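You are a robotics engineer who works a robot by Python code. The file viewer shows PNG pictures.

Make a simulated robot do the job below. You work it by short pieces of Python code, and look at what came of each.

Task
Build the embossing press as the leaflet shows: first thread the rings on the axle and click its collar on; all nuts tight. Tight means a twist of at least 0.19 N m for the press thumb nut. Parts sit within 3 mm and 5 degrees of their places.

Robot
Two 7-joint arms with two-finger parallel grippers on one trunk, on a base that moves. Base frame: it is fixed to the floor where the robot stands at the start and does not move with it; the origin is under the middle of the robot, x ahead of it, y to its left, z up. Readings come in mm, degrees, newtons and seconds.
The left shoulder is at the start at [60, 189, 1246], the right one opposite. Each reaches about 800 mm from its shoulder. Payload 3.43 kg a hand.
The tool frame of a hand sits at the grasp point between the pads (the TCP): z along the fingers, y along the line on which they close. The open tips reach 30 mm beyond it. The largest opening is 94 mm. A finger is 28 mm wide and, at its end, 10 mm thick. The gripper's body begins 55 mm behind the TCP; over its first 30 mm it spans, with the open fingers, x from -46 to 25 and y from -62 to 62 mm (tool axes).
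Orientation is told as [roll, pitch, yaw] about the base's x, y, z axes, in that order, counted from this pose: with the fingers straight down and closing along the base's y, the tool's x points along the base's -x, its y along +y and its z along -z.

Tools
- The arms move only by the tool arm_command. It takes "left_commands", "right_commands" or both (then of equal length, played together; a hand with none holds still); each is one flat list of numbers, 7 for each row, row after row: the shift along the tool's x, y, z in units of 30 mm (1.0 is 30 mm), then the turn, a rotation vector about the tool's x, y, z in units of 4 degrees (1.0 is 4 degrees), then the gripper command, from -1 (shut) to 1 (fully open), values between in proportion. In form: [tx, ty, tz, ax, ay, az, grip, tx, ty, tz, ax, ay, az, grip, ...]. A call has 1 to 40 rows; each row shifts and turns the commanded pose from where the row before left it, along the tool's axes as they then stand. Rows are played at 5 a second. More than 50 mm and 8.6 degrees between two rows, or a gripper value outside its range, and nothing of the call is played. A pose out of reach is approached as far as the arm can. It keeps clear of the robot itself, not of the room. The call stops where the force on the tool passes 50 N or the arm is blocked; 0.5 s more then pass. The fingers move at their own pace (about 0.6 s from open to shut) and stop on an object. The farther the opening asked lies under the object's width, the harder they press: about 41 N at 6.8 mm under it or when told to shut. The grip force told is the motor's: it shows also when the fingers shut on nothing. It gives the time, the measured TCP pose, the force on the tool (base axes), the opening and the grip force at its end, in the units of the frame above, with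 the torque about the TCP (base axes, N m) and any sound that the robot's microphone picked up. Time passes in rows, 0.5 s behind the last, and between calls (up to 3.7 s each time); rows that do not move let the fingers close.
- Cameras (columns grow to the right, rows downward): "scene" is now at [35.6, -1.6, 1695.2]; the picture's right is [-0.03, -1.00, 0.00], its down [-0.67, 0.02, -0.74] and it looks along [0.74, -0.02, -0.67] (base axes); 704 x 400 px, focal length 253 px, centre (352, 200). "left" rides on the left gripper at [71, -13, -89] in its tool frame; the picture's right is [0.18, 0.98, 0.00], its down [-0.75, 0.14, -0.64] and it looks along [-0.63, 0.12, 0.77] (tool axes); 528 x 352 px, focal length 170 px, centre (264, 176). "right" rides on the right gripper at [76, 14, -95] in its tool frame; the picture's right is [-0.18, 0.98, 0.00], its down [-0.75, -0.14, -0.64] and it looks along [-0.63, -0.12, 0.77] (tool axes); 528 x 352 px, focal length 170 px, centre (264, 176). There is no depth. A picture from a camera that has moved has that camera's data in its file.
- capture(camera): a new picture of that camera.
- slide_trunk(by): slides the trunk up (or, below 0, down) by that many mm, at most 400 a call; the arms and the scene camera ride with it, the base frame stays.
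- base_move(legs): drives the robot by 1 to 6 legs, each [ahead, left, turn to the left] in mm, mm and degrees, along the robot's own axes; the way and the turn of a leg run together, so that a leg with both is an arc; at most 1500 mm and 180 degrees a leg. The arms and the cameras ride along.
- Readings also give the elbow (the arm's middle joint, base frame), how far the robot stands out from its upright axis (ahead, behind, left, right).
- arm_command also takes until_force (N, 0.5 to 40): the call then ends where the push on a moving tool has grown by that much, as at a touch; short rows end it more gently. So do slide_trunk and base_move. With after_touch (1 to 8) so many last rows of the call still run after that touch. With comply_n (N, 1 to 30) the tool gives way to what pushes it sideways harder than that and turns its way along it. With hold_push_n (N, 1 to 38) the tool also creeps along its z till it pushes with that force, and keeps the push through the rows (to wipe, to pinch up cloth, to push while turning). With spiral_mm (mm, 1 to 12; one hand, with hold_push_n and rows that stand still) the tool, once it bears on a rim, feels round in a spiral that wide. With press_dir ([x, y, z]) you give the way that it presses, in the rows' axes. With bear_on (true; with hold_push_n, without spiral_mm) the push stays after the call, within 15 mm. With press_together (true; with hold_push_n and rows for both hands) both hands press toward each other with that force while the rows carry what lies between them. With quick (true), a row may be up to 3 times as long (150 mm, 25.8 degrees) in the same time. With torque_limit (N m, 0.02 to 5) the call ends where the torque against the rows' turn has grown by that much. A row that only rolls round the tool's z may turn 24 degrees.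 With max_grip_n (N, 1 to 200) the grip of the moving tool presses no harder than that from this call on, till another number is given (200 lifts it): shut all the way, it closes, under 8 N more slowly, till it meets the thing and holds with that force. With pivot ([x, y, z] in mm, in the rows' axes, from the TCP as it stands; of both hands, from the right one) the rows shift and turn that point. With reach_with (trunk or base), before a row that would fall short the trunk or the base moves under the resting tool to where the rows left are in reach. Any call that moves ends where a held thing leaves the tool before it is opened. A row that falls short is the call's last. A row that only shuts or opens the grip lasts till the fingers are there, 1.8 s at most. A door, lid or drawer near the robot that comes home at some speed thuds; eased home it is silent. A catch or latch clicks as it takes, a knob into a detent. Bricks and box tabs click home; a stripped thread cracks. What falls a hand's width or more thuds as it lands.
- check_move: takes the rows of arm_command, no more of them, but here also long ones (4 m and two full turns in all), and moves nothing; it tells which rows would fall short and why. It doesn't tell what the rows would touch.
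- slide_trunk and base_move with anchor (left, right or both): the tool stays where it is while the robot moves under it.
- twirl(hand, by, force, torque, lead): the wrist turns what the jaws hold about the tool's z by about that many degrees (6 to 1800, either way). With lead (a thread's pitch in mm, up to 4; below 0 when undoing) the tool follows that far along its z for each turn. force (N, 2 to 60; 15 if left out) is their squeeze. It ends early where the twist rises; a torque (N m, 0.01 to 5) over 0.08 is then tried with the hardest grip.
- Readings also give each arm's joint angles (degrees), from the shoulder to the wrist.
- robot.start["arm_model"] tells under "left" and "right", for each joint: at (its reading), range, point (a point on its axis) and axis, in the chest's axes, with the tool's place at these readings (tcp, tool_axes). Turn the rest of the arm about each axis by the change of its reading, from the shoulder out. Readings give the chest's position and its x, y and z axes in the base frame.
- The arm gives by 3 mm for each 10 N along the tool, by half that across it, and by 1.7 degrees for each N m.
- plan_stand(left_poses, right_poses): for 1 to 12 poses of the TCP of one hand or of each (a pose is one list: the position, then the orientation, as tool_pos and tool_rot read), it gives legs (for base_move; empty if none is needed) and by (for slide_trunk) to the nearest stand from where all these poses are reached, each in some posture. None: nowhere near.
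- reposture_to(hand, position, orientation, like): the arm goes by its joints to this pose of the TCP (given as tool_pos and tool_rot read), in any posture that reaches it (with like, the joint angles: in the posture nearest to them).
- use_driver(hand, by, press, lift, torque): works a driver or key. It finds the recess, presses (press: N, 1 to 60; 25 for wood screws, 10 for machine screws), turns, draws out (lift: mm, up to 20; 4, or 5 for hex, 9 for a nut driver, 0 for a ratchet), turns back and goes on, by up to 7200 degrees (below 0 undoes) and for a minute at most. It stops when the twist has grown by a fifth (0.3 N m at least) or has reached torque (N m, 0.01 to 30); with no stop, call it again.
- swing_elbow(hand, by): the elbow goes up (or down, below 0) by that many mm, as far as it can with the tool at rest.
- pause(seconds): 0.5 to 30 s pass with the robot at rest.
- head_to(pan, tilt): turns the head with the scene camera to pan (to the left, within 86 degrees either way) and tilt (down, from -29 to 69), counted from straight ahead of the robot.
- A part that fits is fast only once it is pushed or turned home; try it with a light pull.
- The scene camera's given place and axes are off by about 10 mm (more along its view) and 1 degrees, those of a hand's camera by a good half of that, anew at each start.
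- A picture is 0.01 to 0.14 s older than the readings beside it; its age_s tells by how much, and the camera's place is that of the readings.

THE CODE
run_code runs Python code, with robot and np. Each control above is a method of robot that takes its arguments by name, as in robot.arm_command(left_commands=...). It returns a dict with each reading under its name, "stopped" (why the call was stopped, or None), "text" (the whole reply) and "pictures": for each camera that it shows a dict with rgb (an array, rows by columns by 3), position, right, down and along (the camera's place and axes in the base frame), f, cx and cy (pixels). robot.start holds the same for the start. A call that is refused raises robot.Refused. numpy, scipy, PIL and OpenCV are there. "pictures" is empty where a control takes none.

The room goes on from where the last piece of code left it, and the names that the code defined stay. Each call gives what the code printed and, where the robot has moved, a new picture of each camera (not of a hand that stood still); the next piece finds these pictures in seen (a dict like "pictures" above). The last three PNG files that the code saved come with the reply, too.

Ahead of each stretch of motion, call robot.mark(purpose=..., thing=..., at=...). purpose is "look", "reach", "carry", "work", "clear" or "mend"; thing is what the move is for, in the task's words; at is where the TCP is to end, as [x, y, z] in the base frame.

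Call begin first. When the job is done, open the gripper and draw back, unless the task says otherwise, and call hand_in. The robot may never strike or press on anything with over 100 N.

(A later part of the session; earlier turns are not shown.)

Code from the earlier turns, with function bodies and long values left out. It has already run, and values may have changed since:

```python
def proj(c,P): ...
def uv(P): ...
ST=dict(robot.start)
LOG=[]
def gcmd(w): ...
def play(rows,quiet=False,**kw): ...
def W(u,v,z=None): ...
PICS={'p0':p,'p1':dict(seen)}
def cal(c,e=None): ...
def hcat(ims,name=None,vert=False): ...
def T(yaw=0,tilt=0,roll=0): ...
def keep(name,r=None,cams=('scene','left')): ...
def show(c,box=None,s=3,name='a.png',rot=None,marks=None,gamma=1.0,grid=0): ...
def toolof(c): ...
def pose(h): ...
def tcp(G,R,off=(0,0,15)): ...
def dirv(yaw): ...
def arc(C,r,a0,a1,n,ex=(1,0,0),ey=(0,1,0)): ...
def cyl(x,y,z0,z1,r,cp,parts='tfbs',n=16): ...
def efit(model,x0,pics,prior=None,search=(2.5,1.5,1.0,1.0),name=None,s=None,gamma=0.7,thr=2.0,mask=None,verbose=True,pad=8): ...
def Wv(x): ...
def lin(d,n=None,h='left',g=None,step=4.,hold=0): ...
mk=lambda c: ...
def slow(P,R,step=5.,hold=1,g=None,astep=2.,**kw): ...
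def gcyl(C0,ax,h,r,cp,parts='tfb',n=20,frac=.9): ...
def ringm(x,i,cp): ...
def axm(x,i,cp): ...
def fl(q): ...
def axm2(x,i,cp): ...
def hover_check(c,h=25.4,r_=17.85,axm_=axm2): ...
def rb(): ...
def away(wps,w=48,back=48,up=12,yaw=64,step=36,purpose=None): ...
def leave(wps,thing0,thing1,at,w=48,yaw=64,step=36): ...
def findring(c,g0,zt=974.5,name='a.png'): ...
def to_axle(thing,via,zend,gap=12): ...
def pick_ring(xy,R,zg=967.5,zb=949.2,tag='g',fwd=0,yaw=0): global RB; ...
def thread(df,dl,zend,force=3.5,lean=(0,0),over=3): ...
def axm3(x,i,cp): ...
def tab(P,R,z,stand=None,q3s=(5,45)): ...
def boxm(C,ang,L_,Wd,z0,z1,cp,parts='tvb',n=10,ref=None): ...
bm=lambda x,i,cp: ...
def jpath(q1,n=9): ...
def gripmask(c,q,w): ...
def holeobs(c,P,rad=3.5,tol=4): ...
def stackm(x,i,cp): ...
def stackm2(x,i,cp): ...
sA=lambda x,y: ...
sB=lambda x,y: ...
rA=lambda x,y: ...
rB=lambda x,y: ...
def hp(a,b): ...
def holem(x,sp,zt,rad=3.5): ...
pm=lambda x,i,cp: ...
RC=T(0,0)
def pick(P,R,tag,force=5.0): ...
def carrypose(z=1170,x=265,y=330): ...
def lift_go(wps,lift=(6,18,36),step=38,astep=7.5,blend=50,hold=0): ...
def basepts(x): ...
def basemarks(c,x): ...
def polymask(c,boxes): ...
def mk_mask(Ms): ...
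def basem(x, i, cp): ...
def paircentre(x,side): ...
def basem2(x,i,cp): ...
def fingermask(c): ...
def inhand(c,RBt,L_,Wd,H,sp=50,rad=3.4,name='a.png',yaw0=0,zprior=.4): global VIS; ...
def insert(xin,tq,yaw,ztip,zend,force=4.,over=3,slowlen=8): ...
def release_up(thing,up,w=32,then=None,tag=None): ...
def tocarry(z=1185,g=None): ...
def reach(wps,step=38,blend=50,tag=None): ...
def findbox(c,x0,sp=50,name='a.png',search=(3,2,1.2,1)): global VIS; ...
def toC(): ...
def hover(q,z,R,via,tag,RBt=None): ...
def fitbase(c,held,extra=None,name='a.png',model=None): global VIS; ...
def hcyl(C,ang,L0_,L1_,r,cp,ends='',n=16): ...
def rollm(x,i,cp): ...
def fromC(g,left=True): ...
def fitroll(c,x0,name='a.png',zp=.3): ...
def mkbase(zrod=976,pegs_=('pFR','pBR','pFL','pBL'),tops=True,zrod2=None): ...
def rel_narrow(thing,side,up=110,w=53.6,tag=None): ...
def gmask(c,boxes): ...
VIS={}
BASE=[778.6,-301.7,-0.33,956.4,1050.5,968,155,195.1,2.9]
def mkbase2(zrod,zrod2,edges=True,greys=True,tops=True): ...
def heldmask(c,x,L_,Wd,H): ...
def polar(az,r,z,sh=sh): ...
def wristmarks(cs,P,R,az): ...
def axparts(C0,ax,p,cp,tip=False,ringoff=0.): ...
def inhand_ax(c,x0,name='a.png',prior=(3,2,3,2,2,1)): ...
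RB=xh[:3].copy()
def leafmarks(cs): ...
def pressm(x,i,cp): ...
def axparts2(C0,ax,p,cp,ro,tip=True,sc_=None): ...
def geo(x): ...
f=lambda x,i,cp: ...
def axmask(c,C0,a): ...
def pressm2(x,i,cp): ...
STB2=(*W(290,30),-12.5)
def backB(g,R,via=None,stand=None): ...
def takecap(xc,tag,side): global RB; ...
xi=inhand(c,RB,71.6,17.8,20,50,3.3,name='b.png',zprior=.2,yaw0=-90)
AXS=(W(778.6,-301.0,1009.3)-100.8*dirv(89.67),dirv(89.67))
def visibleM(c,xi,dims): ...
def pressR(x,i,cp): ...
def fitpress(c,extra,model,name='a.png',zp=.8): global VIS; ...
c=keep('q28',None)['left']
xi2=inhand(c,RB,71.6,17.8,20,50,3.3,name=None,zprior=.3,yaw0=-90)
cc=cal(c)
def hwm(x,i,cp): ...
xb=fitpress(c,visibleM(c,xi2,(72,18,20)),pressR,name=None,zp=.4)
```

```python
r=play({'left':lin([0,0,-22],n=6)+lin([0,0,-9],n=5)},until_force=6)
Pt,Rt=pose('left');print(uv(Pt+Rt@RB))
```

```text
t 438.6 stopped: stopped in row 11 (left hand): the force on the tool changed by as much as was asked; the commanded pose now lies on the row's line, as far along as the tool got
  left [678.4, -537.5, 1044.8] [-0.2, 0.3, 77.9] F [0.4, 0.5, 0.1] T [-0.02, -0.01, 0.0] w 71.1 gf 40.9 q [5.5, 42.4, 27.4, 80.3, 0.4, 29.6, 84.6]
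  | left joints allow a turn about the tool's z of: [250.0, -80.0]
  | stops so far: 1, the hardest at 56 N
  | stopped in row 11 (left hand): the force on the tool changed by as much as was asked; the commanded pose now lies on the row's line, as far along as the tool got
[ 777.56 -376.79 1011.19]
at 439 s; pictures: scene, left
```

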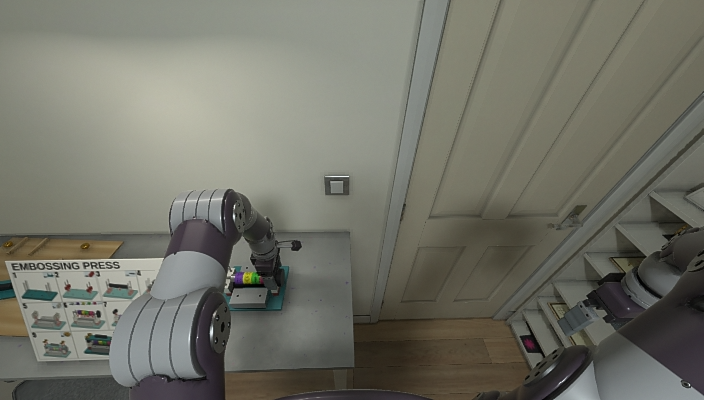

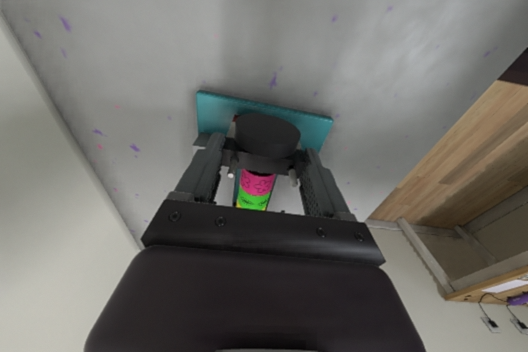

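```python
c=release_up('black cap',75,w=89,tag='q29')
show(c,(170,60,360,220),7,'b.png',gamma=.6)
c['M']=polymask(c,[])|gmask(c,[(777.5,-395,29,6.5,985,1036)])
VIS={}
xk=efit(lambda x,i,cp:boxm(Wv(x),x[2],71.6,17.7,x[3]-20,x[3],cp,'t'),[777.5,-376.8,-.3,1029.5],[cal(c)],prior=[2,1,1,2],mask=mk_mask([fingermask(c)]),name='a.png')
```

```text
t 440.4 stopped: None
  left [678.6, -537.0, 1120.4] [-0.2, 0.1, 77.8] F [-0.2, -1.1, -0.2] T [0.0, -0.01, 0.02] w 89.4 gf 0.1 q [5.5, 33.3, 24.4, 84.3, 0.3, 37.8, 84.7]
  | left joints allow a turn about the tool's z of: [250.0, -80.0]
  | stops so far: 1, the hardest at 56 N
fit [ 777.4  -376.39   -0.48 1031.39] sd [0.1  0.19 0.18 0.43] n [58] rms 0.2
at 440 s; pictures: scene, left, b.png, a.png
```

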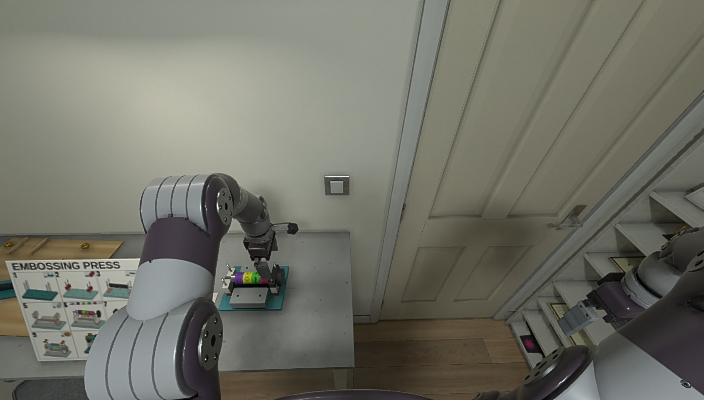

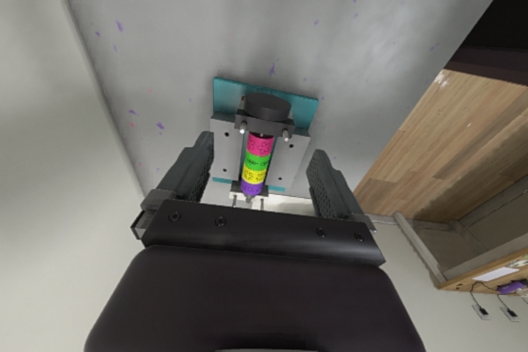

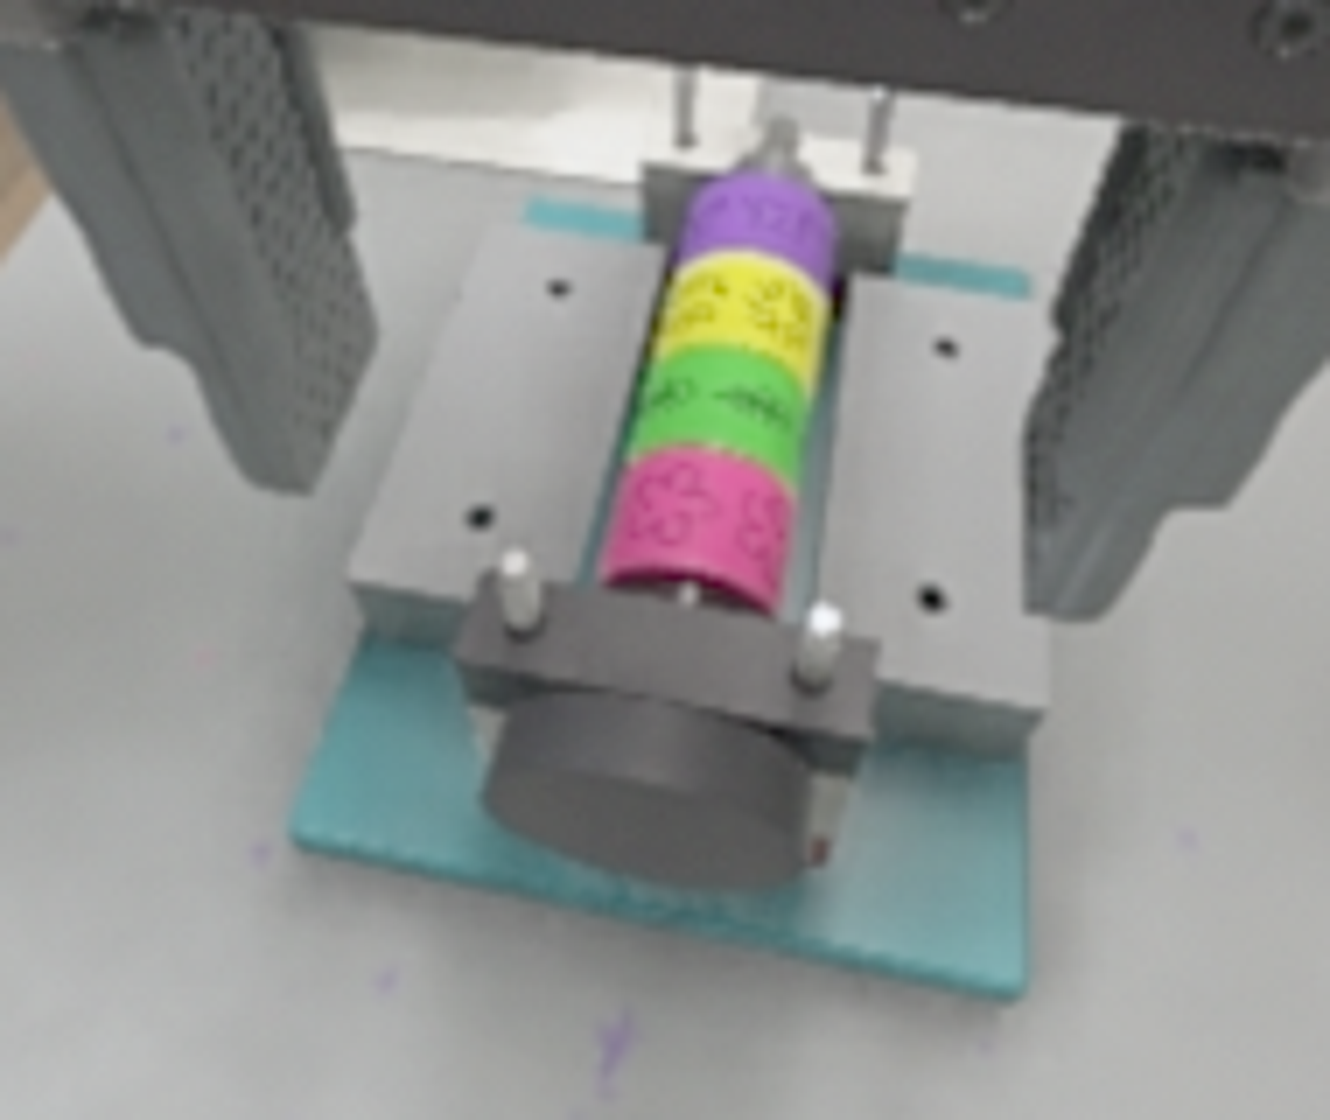

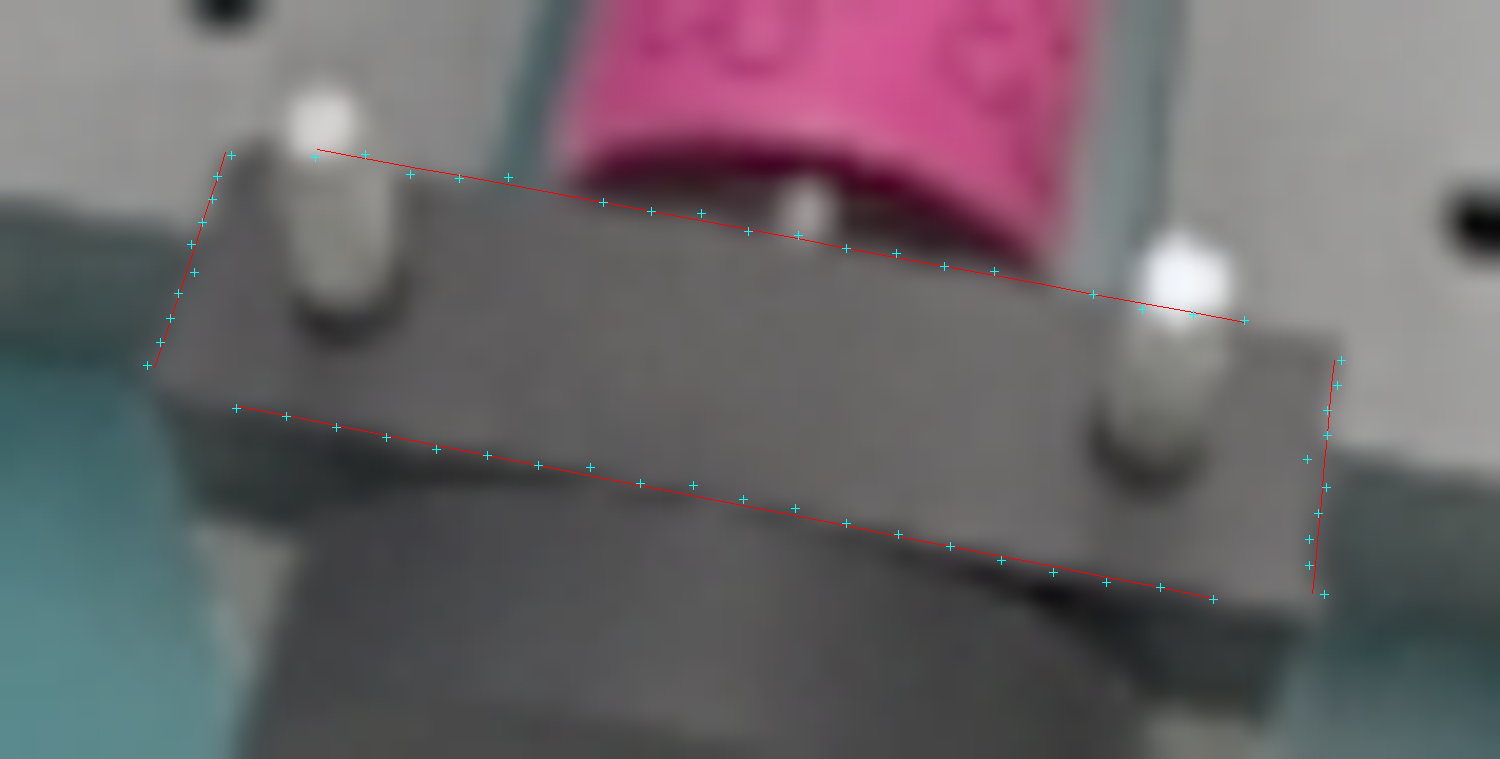

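```python
cc=cal(c);VIS={}
xl=efit(lambda x,i,cp:boxm(Wv(x),-.33,72,18,x[2]-33,x[2],cp,'t')+boxm(Wv(x),-.33,72,18,x[2]-15,x[2],cp,'v'),[778.6,-226.5,1009.3],[cc],prior=[2,1,1.5],mask=mk_mask([fingermask(c)|axmask(c,*AXS)]),name=None)
ims=[]
for dz in (0,4):
    e=dirv(89.67);Cl=W(xl[0],xl[1],xl[2]+dz);ex=dirv(-.33);ez=np.array([0,0,1.])
    mk_=[(proj(cc,arc(Cl+11.5*e,4.8,0,np.pi,20,ex,ez)[0]),(255,0,0)),(proj(cc,arc(Cl-10.5*e,11.8,0,np.pi,20,ex,ez)[0]),(255,255,0)),(proj(cc,arc(Cl-27*e-[0,0,.4],17.85,0,np.pi,20,ex,ez)[0]),(0,255,255))]+[(proj(cc,a_),(0,255,0)) for a_,_ in boxm(Wv(xl),-.33,72,18,xl[2]-33,xl[2],cc['position'],'t')]
    ims.append(show(c,(224,176,276,212),14,None,marks=mk_,gamma=1.2))
hcat(ims,'a.png')
```

```text
fit [ 778.52 -225.34 1009.42] sd [0.11 0.55 0.51] n [56] rms 0.19
at 440 s; pictures: a.png
```

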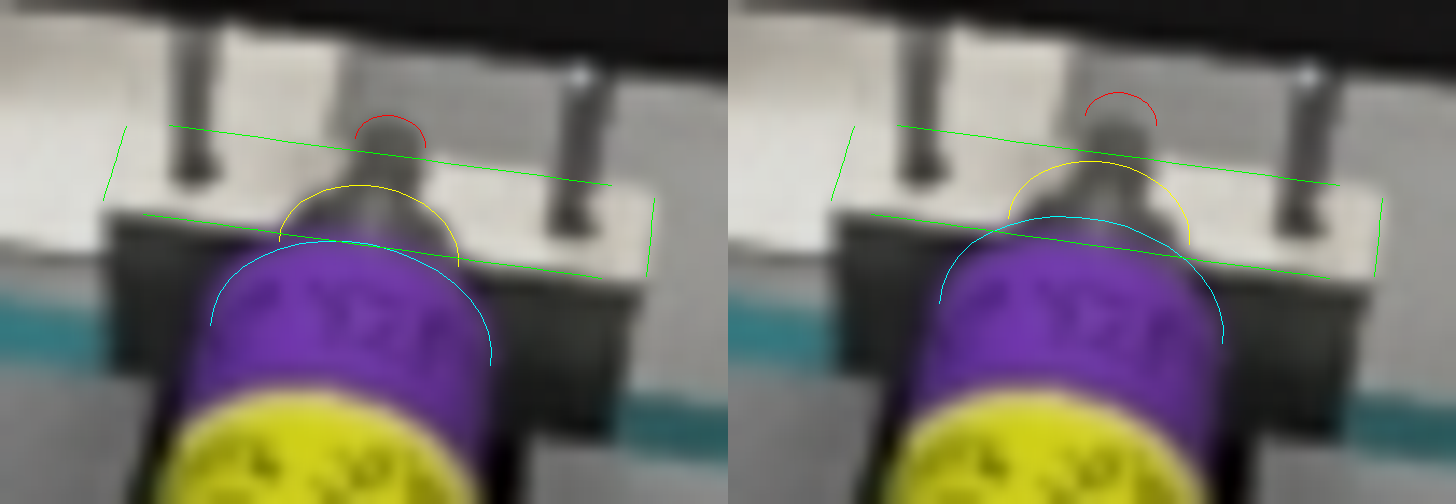

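```python
Rc=T(-71.3,0);g2=W(676.6,516.4,0)+23*dirv(-71.3)
robot.mark(purpose='reach',thing='black cap',at=list(map(float,g2+[0,0,987])))
backB(gcmd(38),T(0,0),[(W(690,-345,1160),T(62,0))],STB2)
c=reach([(g2+W(-20,-30,1110),T(-58,0)),(g2+[0,0,1060],Rc),(g2+[0,0,1020],Rc)],tag='reach_cap2',blend=30)
xc=findbox(c,[676.9,516.4,-71.3,71.6,17.8,949.2,969.1,3.3],50)
```

```text
t 444.0 stopped: None
  left [475.7, -390.6, 1184.3] [0.0, 0.3, -12.1] F [-0.6, 0.1, -0.1] T [0.0, -0.01, -0.01] w 38.2 gf 0.2 q [34.1, -4.8, 32.1, 124.8, -0.2, 28.1, -33.4]
  | left joints allow a turn about the tool's z of: [130.0, -200.0]
  | stops so far: 1, the hardest at 56 N
t 447.7 stopped: None
  | stops so far: 1, the hardest at 56 N
  base [289.4  -36.2  -12.28] [289.3, -33.3, -12.2] chest [289.4, -36.2, 1328.8] out [320.0, 265.0, 378.0, 535.0]
[290.38  27.3    0.  ]
every row is in reach 12
t 450.6 stopped: None
  left [773.0, 335.2, 1015.8] [-0.1, -0.1, -84.1] F [0.9, -0.6, -0.8] T [-0.01, 0.0, -0.01] w 38.2 gf 0.1 q [39.4, 46.3, 28.8, 77.3, 0.3, 27.7, -111.4]
  | left joints allow a turn about the tool's z of: [60.0, -280.0]
  | stops so far: 1, the hardest at 56 N
  miss uvz [ 1.36 -0.6  -2.37] deg [-0.13  0.01 -0.29] | reading-cam [-3.01  1.23 -1.83]
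fit [678.36 515.31 -71.52  71.97  18.02 949.18 969.1    3.32] sd [0.06 0.09 0.09 0.15 0.08 0.29 0.22 0.05] n [112] rms 0.2
at 451 s; pictures: scene, right, left, a.png
```

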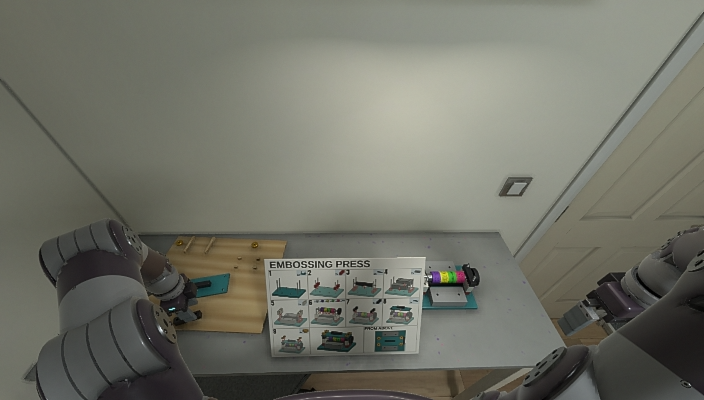

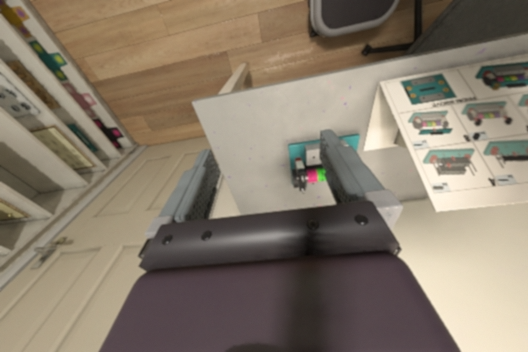

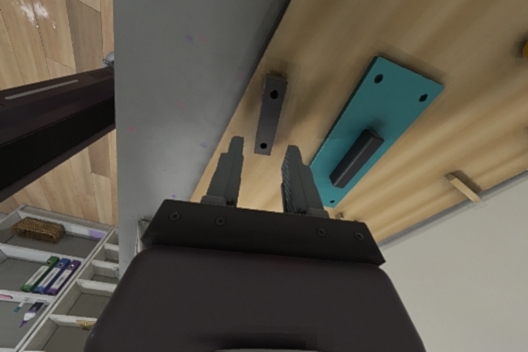

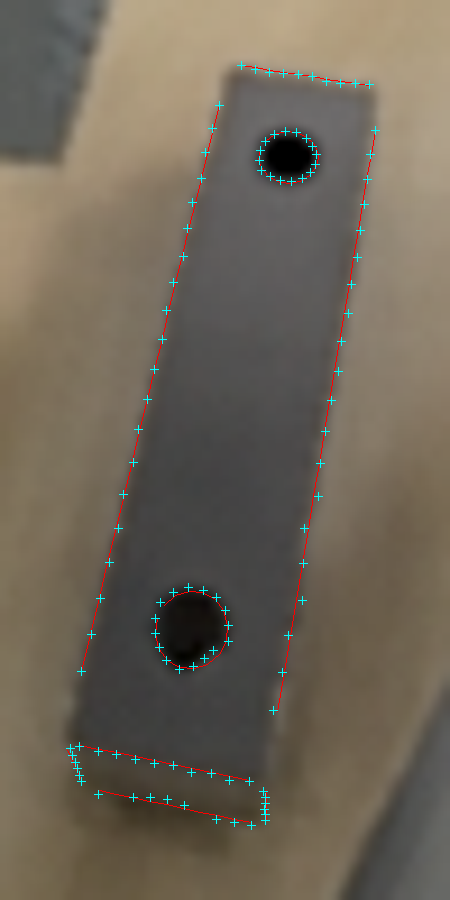

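```python
Rc=T(xc[2],0)
c=pick(W(xc[0],xc[1],949.2+8+30)+24*dirv(xc[2]),Rc,'cap2')
assert 15<ST['left_grip_width']<20
Pt,Rt=pose('left');RB=Rt.T@(W(xc[0],xc[1],949.2)-Pt);print(RB);RB[1]=0
xi=inhand(c,RB,71.8,17.9,20,50,3.3,name=None,zprior=.3)
Pt,Rt=toolof(c);RB=Rt.T@(W(xi[0],xi[1],xi[3])-Pt)
R_=T(-0.33,0)
robot.mark(purpose='carry',thing='black cap',at=list(map(float,tcp([*paircentre(BASE,'L'),1009.3],R_,RB))))
r=lift_go([(W(660,470,1090),T(-55,0)),(carrypose(1185),RC)],hold=1)
assert ST['left_grip_width']>15
toC()
c=hover(paircentre(BASE,'L'),1060,R_,[(W(750,-285,1145),R_)],'q30')
xi=inhand(c,RB,71.8,17.9,20,50,3.3,name='b.png',zprior=.25)
```

```text
t 452.6 stopped: None
  left [775.0, 333.9, 987.4] [-0.1, -0.1, -84.0] F [0.0, -0.2, 0.6] T [-0.01, -0.01, 0.0] w 38.2 gf 0.2 q [39.3, 50.7, 29.3, 74.6, 0.3, 25.4, -111.2]
  | left joints allow a turn about the tool's z of: [60.0, -280.0]
  | stops so far: 1, the hardest at 56 N
  miss uvz [-0.07  2.08  1.71] deg [-0.12  0.01  0.08] | reading-cam [-1.7  -0.55 -1.51]
t 453.2 stopped: None
  left [775.2, 334.2, 987.4] [-0.1, -0.2, -83.5] F [-0.9, -0.3, -0.3] T [0.02, 0.05, 0.01] w 16.7 gf 40.8 q [39.3, 50.8, 29.3, 74.5, 0.2, 25.6, -110.7]
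  | left joints allow a turn about the tool's z of: [60.0, -280.0]
  | stops so far: 1, the hardest at 56 N
[22.37  0.21 38.81]
fit [677.89 515.84 -70.86 949.02  71.81  17.54  19.98   3.42] sd [0.07 0.09 0.11 0.22 0.14 0.09 0.17 0.04] n [91] rms 0.21
pred [678.16 515.24 949.2 ] -71.03 in tool [23.03 -0.06 38.99]
every row is in reach 15
t 456.5 stopped: None
  left [619.5, 232.9, 1183.6] [0.2, 0.4, -12.6] F [-0.3, 0.5, 0.2] T [-0.05, 0.01, 0.01] w 16.7 gf 40.8 q [34.3, -5.0, 32.7, 124.1, -0.7, 28.2, -33.9]
  | left joints allow a turn about the tool's z of: [130.0, -200.0]
  | stops so far: 1, the hardest at 56 N
  miss uvz [-1.02  1.26 -0.55] deg [ 0.31  0.17 -0.09] | reading-cam [-0.7  -1.24 -0.85]
t 460.3 stopped: None
  | stops so far: 1, the hardest at 56 N
  base [ 146.2  -649.9   -12.53] [143.3, -649.3, -12.7] chest [146.2, -649.9, 1328.9] out [321.0, 265.0, 383.0, 531.0]
[ 283.4  -602.85    0.  ]
every row is in reach 15
t 463.3 stopped: None
  left [734.4, -397.7, 1098.0] [-0.1, 0.3, -12.9] F [0.8, 0.1, -0.5] T [0.01, 0.02, 0.0] w 16.7 gf 41.1 q [22.2, 47.8, 19.0, 67.0, 0.1, 46.4, -22.6]
  | left joints allow a turn about the tool's z of: [150.0, -190.0]
  | stops so far: 1, the hardest at 56 N
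  miss uvz [ 1.85 -2.32 -0.36] deg [-0.03  0.19 -0.06] | reading-cam [-0.86 -0.04 -0.64]
fit [ 781.05 -229.29   -0.72 1059.42   71.23   17.94   20.02    3.65] sd [0.09 0.06 0.12 0.2  0.13 0.08 0.17 0.04] n [92] rms 0.26
pred [ 780.76 -229.05 1059.71] -0.39 in tool [22.73 -0.3  39.28]
at 463 s; pictures: scene, right, left, b.png
```

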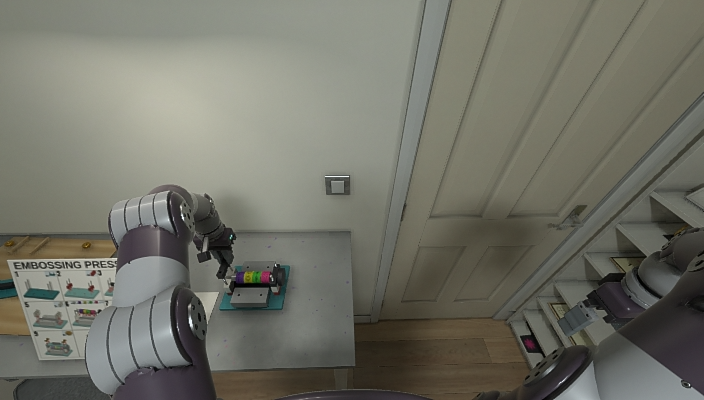

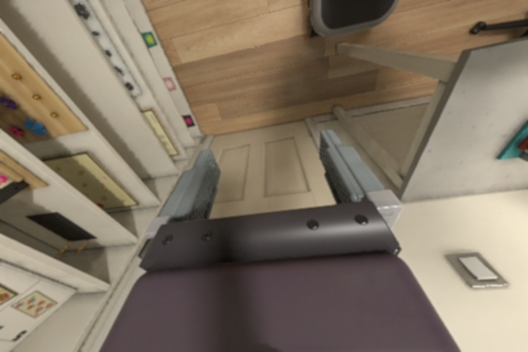

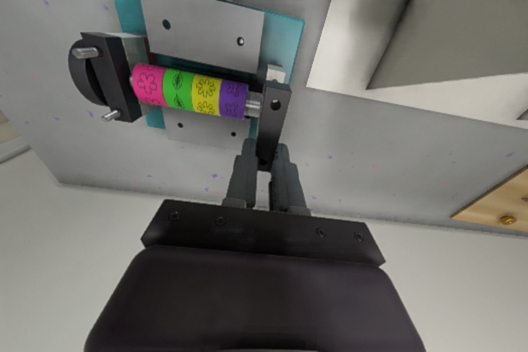

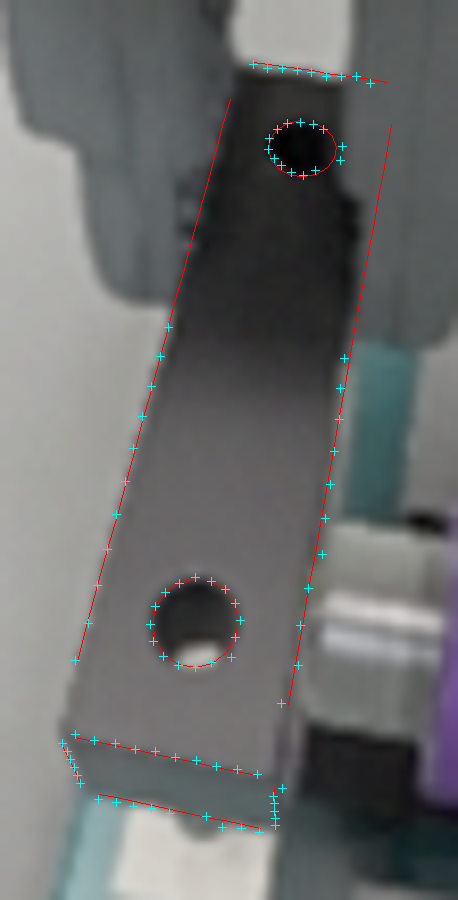

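```python
def pressL(x,i,cp):
    rods,_=basepts(x);a_=np.radians(x[2])
    E_=boxm(Wv(x),x[2],x[6],x[7],x[3]-10,x[3],cp,'t',16)
    out=[(E_[0][0][-9:],E_[0][1][-9:]),E_[1]]
    for k in ('FR','BR'): out+=cyl(*rods[k],1033,x[4]-2,x[8],cp,'s',16)
    out+=boxm(paircentre(x,'L'),x[2],72,18,x[3]+19.6,x[3]+52.8,cp,'t',ref=7)
    out+=boxm(paircentre(x,'R'),x[2],71.7,17.8,x[3]+52.8,x[3]+72.9,cp,'t',ref=8)[:2]
    for s_ in (-1,1):
        C=[x[0]+s_*50*np.cos(a_),x[1]+s_*50*np.sin(a_),x[2]+90]
        out+=holem(C,70,x[3]+32.7,3.25)
        if s_<0: out+=boxm(W(*C[:2]),C[2],109.6,49.7,x[3],x[3]+32.7,cp,'t',ref=s_)[1:]
    return out
xb=fitpress(c,visibleM(c,xi,(72,18,20))&~gmask(c,[(778,-376.5,30,5,1030,1052)]),pressL,zp=.6)
print(uv(np.array([*paircentre(xb,'L'),0])))
```

```text
fit [ 779.21 -301.41   -0.14  956.53 1050.5   968.    155.    194.69    2.85] sd [0.04 0.06 0.03 0.16 0.5  1.   0.15 0.18 0.03] n [159] rms 0.27
[ 779.4  -226.41    0.  ]
at 463 s; pictures: a.png
```

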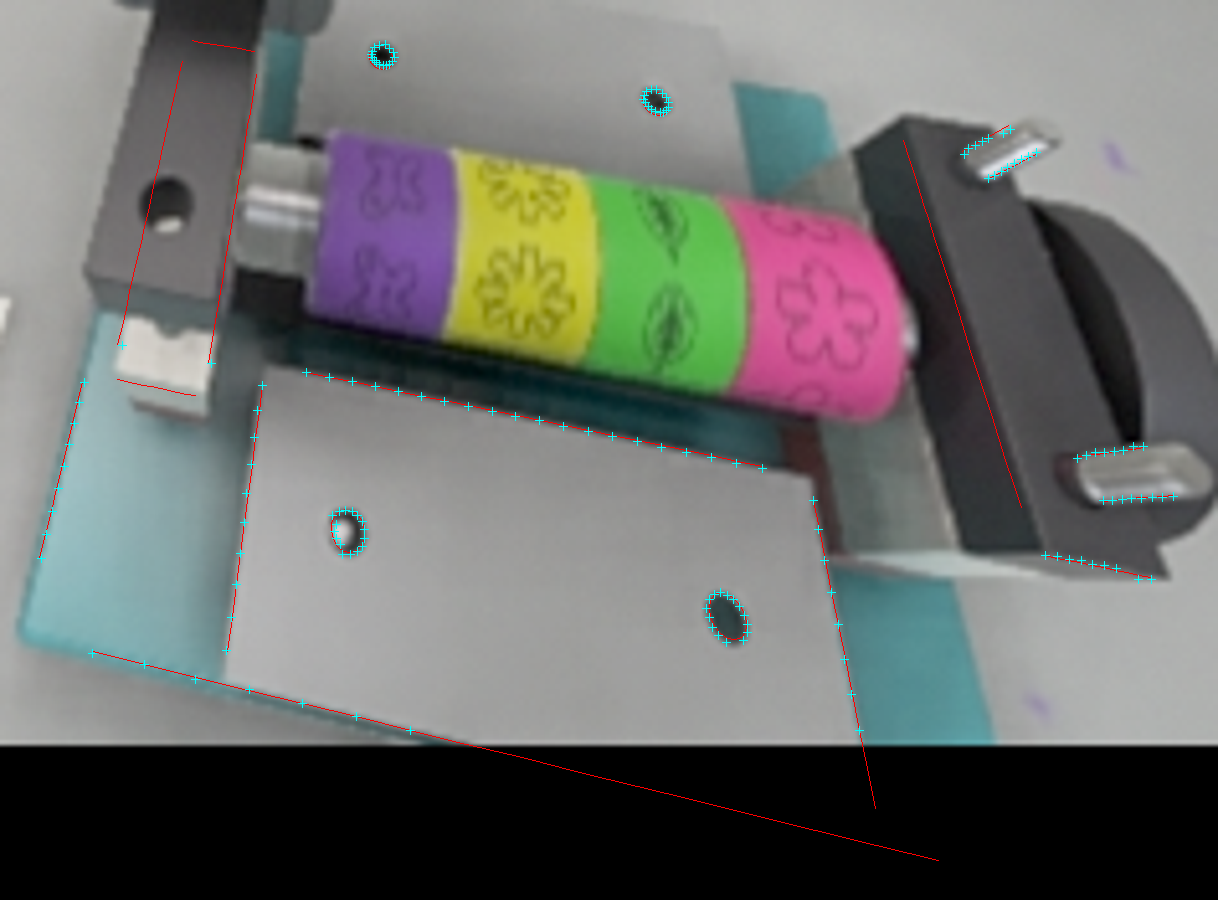

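```python
xi_=xi.copy();xi_[:3]=[780.9,-229.17,-0.5]
r=insert(xi_,[779.55,-226.35],-0.3,1052,1009.4,force=5)
```

```text
t 465.9 stopped: stopped in row 10 (left hand): the force on the tool changed by as much as was asked; the commanded pose now lies on the row's line, as far along as the tool got
  left [734.8, -393.8, 1074.3] [-0.2, 0.4, -12.8] F [0.0, -1.0, -0.5] T [-0.04, 0.01, 0.01] w 16.7 gf 41.1 q [22.5, 50.5, 19.6, 65.8, 0.1, 44.3, -23.0]
  | left joints allow a turn about the tool's z of: [150.0, -190.0]
  | stops so far: 1, the hardest at 56 N
  | stopped in row 10 (left hand): the force on the tool changed by as much as was asked; the commanded pose now lies on the row's line, as far along as the tool got
part bottom at [ 780.81 -226.34 1036.41]
at 466 s; pictures: scene, left
```

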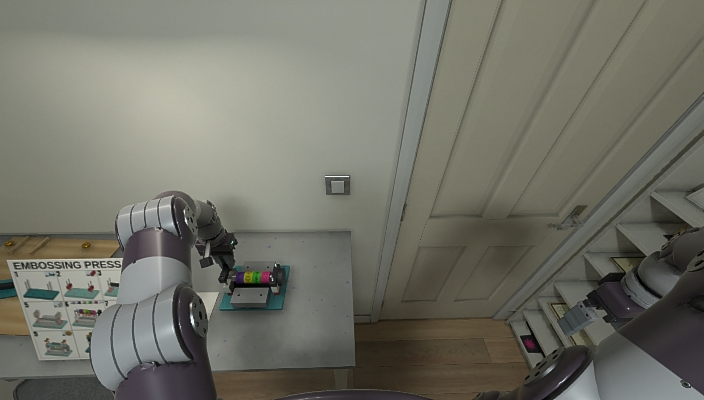

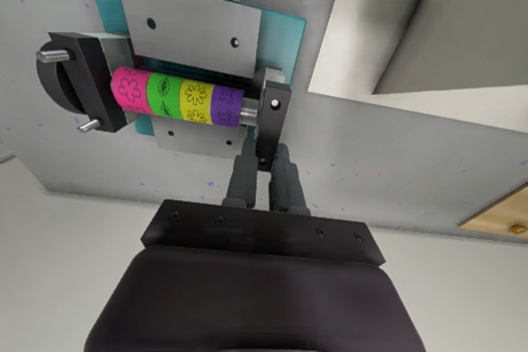

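```python
r=play({'left':lin([0,0,-5],n=2)+lin([0,0,-17],n=4)+lin([0,0,-9],n=5)},until_force=6)
Pt,Rt=pose('left');print(uv(Pt+Rt@RB))
```

```text
t 466.9 stopped: stopped in row 2 (left hand): the force on the tool changed by as much as was asked; the commanded pose now lies on the row's line, as far along as the tool got
  left [734.6, -394.9, 1075.7] [-0.2, 0.3, -12.9] F [0.2, -0.1, -0.9] T [-0.03, -0.01, 0.0] w 16.7 gf 41.1 q [22.5, 50.4, 19.7, 65.9, 0.1, 44.2, -23.0]
  | left joints allow a turn about the tool's z of: [150.0, -190.0]
  | stops so far: 1, the hardest at 56 N
  | stopped in row 2 (left hand): the force on the tool changed by as much as was asked; the commanded pose now lies on the row's line, as far along as the tool got
[ 780.58 -226.29 1037.22]
at 467 s; pictures: scene
```

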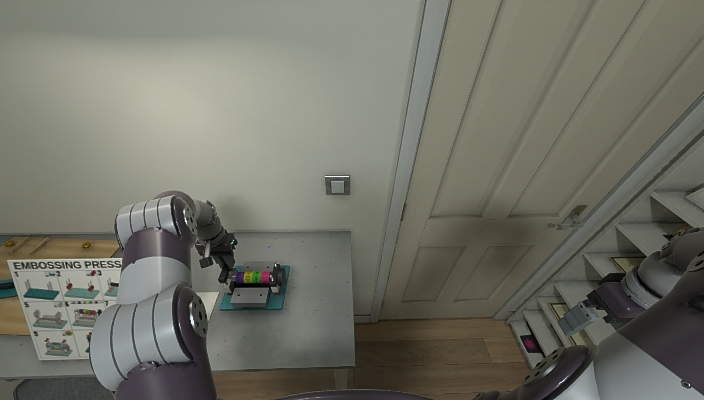

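```python
c=keep('q31',None,('left',))['left'];cc=cal(c)
xi2=inhand(c,RB,71.8,17.9,20,50,3.3,name=None,zprior=.25)
xb=fitpress(c,visibleM(c,xi2,(72,18,20))&~gmask(c,[(778,-376.5,30,5,1030,1052)]),pressL,name=None,zp=.6)
print(uv(np.array([*paircentre(xb,'L'),0])))
rods,_=basepts(xb)
ims=[]
for k,hm in zip(('BL','FL'),holem(xi2,50,xi2[3]+20,3.35)):
    q_=proj(cc,hm[0]).mean(0);b=(int(q_[0])-9,int(q_[1])-9,int(q_[0])+10,int(q_[1])+10)
    ims.append(show(c,b,36,None,gamma=.55,marks=[(proj(cc,hm[0]),(255,0,0)),(proj(cc,arc([*rods[k],1051.3],2.3,0,6.28,20)[0]),(0,255,255))]))
hcat(ims,'a.png')
show(c,(25,35,115,145),9,'b.png',gamma=.7)
print(LOG[-1][:400])
```

```text
fit [ 780.89 -226.45   -0.41 1036.84   71.33   18.07   20.05    3.62] sd [0.1  0.06 0.13 0.2  0.13 0.08 0.17 0.05] n [87] rms 0.26
pred [ 780.58 -226.29 1037.22] -0.45 in tool [22.71 -0.22 39.37]
fit [ 780.06 -301.15   -0.2   957.05 1050.5   968.    155.08  194.68    2.77] sd [0.04 0.06 0.03 0.14 0.5  1.   0.15 0.17 0.03] n [152] rms 0.28
[ 780.32 -226.15    0.  ]
Traceback (most recent call last):
  File "code135", line 12, in <module>
    print(LOG[-1][:400])
          ~~~~~~~^^^^^^
KeyError: slice(None, 400, None)
at 467 s; pictures: a.png, b.png
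```

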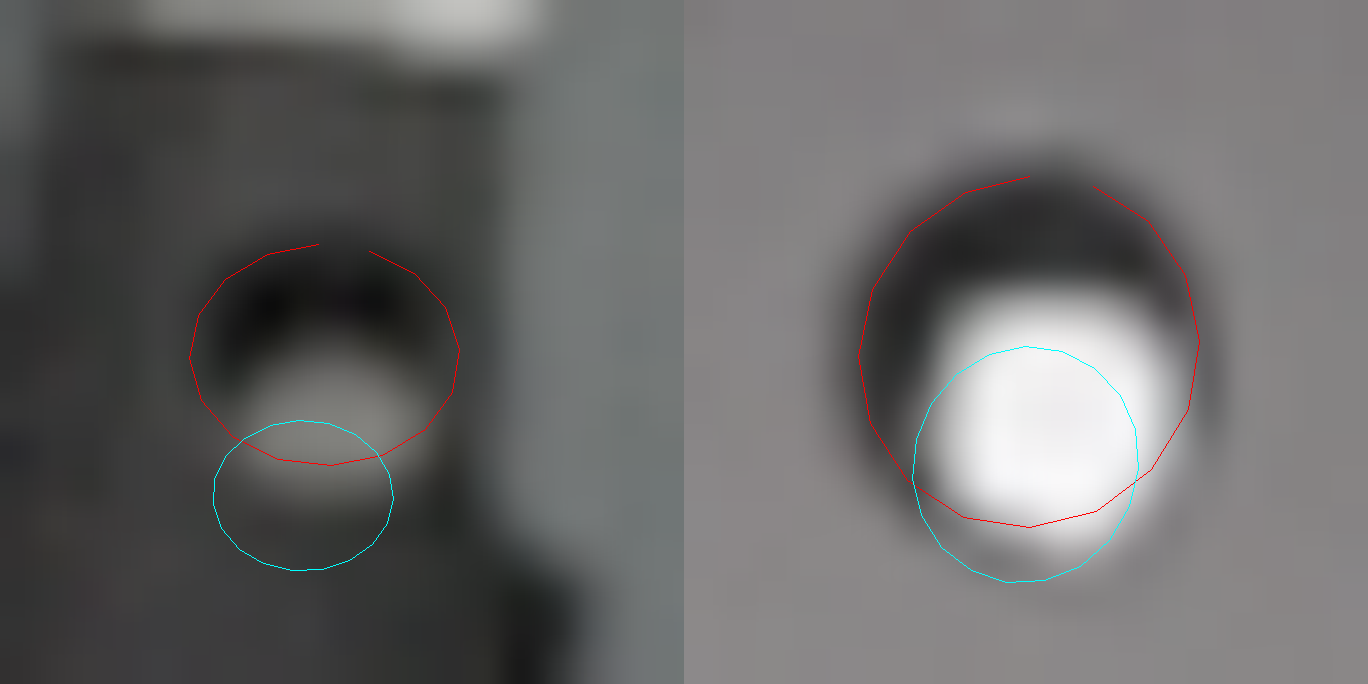

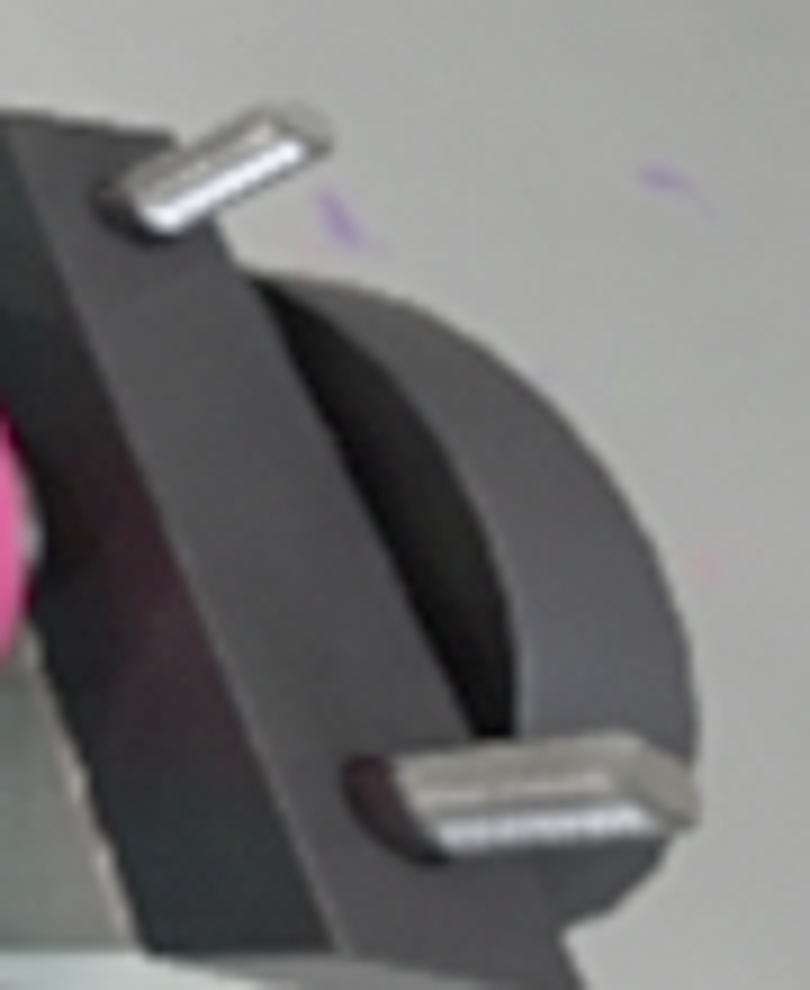

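```python
r=play({'left':[[0,0,0,0,0,0,-1]]*3},hold_push_n=6,spiral_mm=1.5)
Pt,Rt=pose('left');print(uv(Pt+Rt@RB))
```

```text
t 471.6 stopped: stopped in row 3 (left hand): it sank and bears again, or is held from two sides; the commanded pose is now the measured one
  left [735.0, -395.4, 1050.0] [0.1, 0.0, -12.7] F [-0.1, 0.4, -0.7] T [-0.01, 0.02, 0.02] w 16.7 gf 41.3 q [22.4, 53.5, 20.3, 64.3, -0.1, 41.8, -22.5]
  | left joints allow a turn about the tool's z of: [150.0, -190.0]
  | the left tool went since the first touch: [0.7, -0.4, -25.5]
  | stops so far: 1, the hardest at 56 N
  | stopped in row 3 (left hand): it sank and bears again, or is held from two sides; the commanded pose is now the measured one
[ 781.2  -226.44 1011.29]
at 472 s; pictures: scene, left
```

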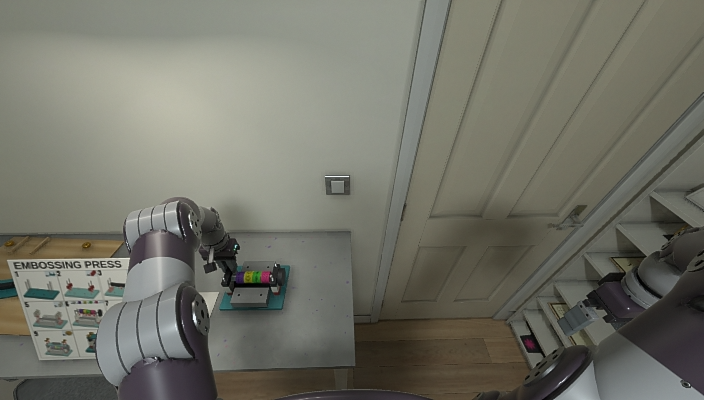

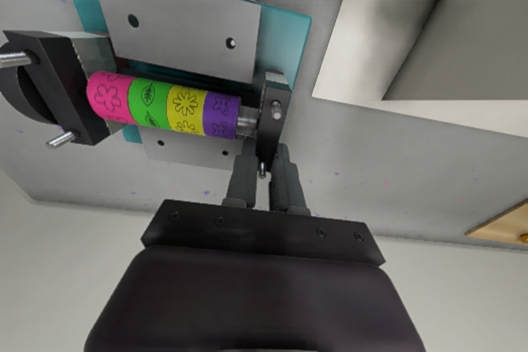

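```python
c=release_up('black cap',80,w=26,tag='q32');cc=cal(c)
xb=fitpress(c,axmask(c,*AXS)&~gmask(c,[(778,-376.5,30,5,1030,1052)])|gmask(c,[(779.5,-226.4,36,9,1010,1031)]),pressL,name=None,zp=.8)
VIS={}
for sd_ in 'LR':
    q_=uv(np.array([*paircentre(xb,sd_),0]))
    xk=efit(lambda x,i,cp:boxm(Wv(x),x[2],71.7,17.8,x[3]-20,x[3],cp,'tvb'),[q_[0],q_[1],-.3,1030],[cc],prior=[.5,.5,.5,2],mask=mk_mask([fingermask(c)|axmask(c,*AXS)]),name=None)
show(c,(60,0,320,170),5.5,'a.png',gamma=.65)
show(PICS['q31']['left'],(25,15,165,150),8,'b.png',gamma=.65)
```

```text
t 473.5 stopped: None
  left [735.6, -394.7, 1130.4] [0.1, 0.0, -12.7] F [0.2, 0.6, -0.1] T [0.01, 0.04, -0.01] w 25.7 gf 0.0 q [22.4, 44.6, 18.0, 67.9, -0.2, 49.6, -22.5]
  | left joints allow a turn about the tool's z of: [150.0, -190.0]
  | stops so far: 1, the hardest at 56 N
fit [ 779.1  -300.68   -0.11  956.07 1050.5   968.    154.76  194.74    2.88] sd [0.04 0.06 0.03 0.19 0.5  1.   0.16 0.18 0.03] n [159] rms 0.24
fit [ 780.82 -225.98   -0.01 1029.15] sd [0.08 0.06 0.12 0.38] n [75] rms 0.22
fit [ 779.19 -376.93   -0.45 1029.27] sd [0.07 0.23 0.24 0.29] n [52] rms 0.24
at 473 s; pictures: scene, left, a.png, b.png
```

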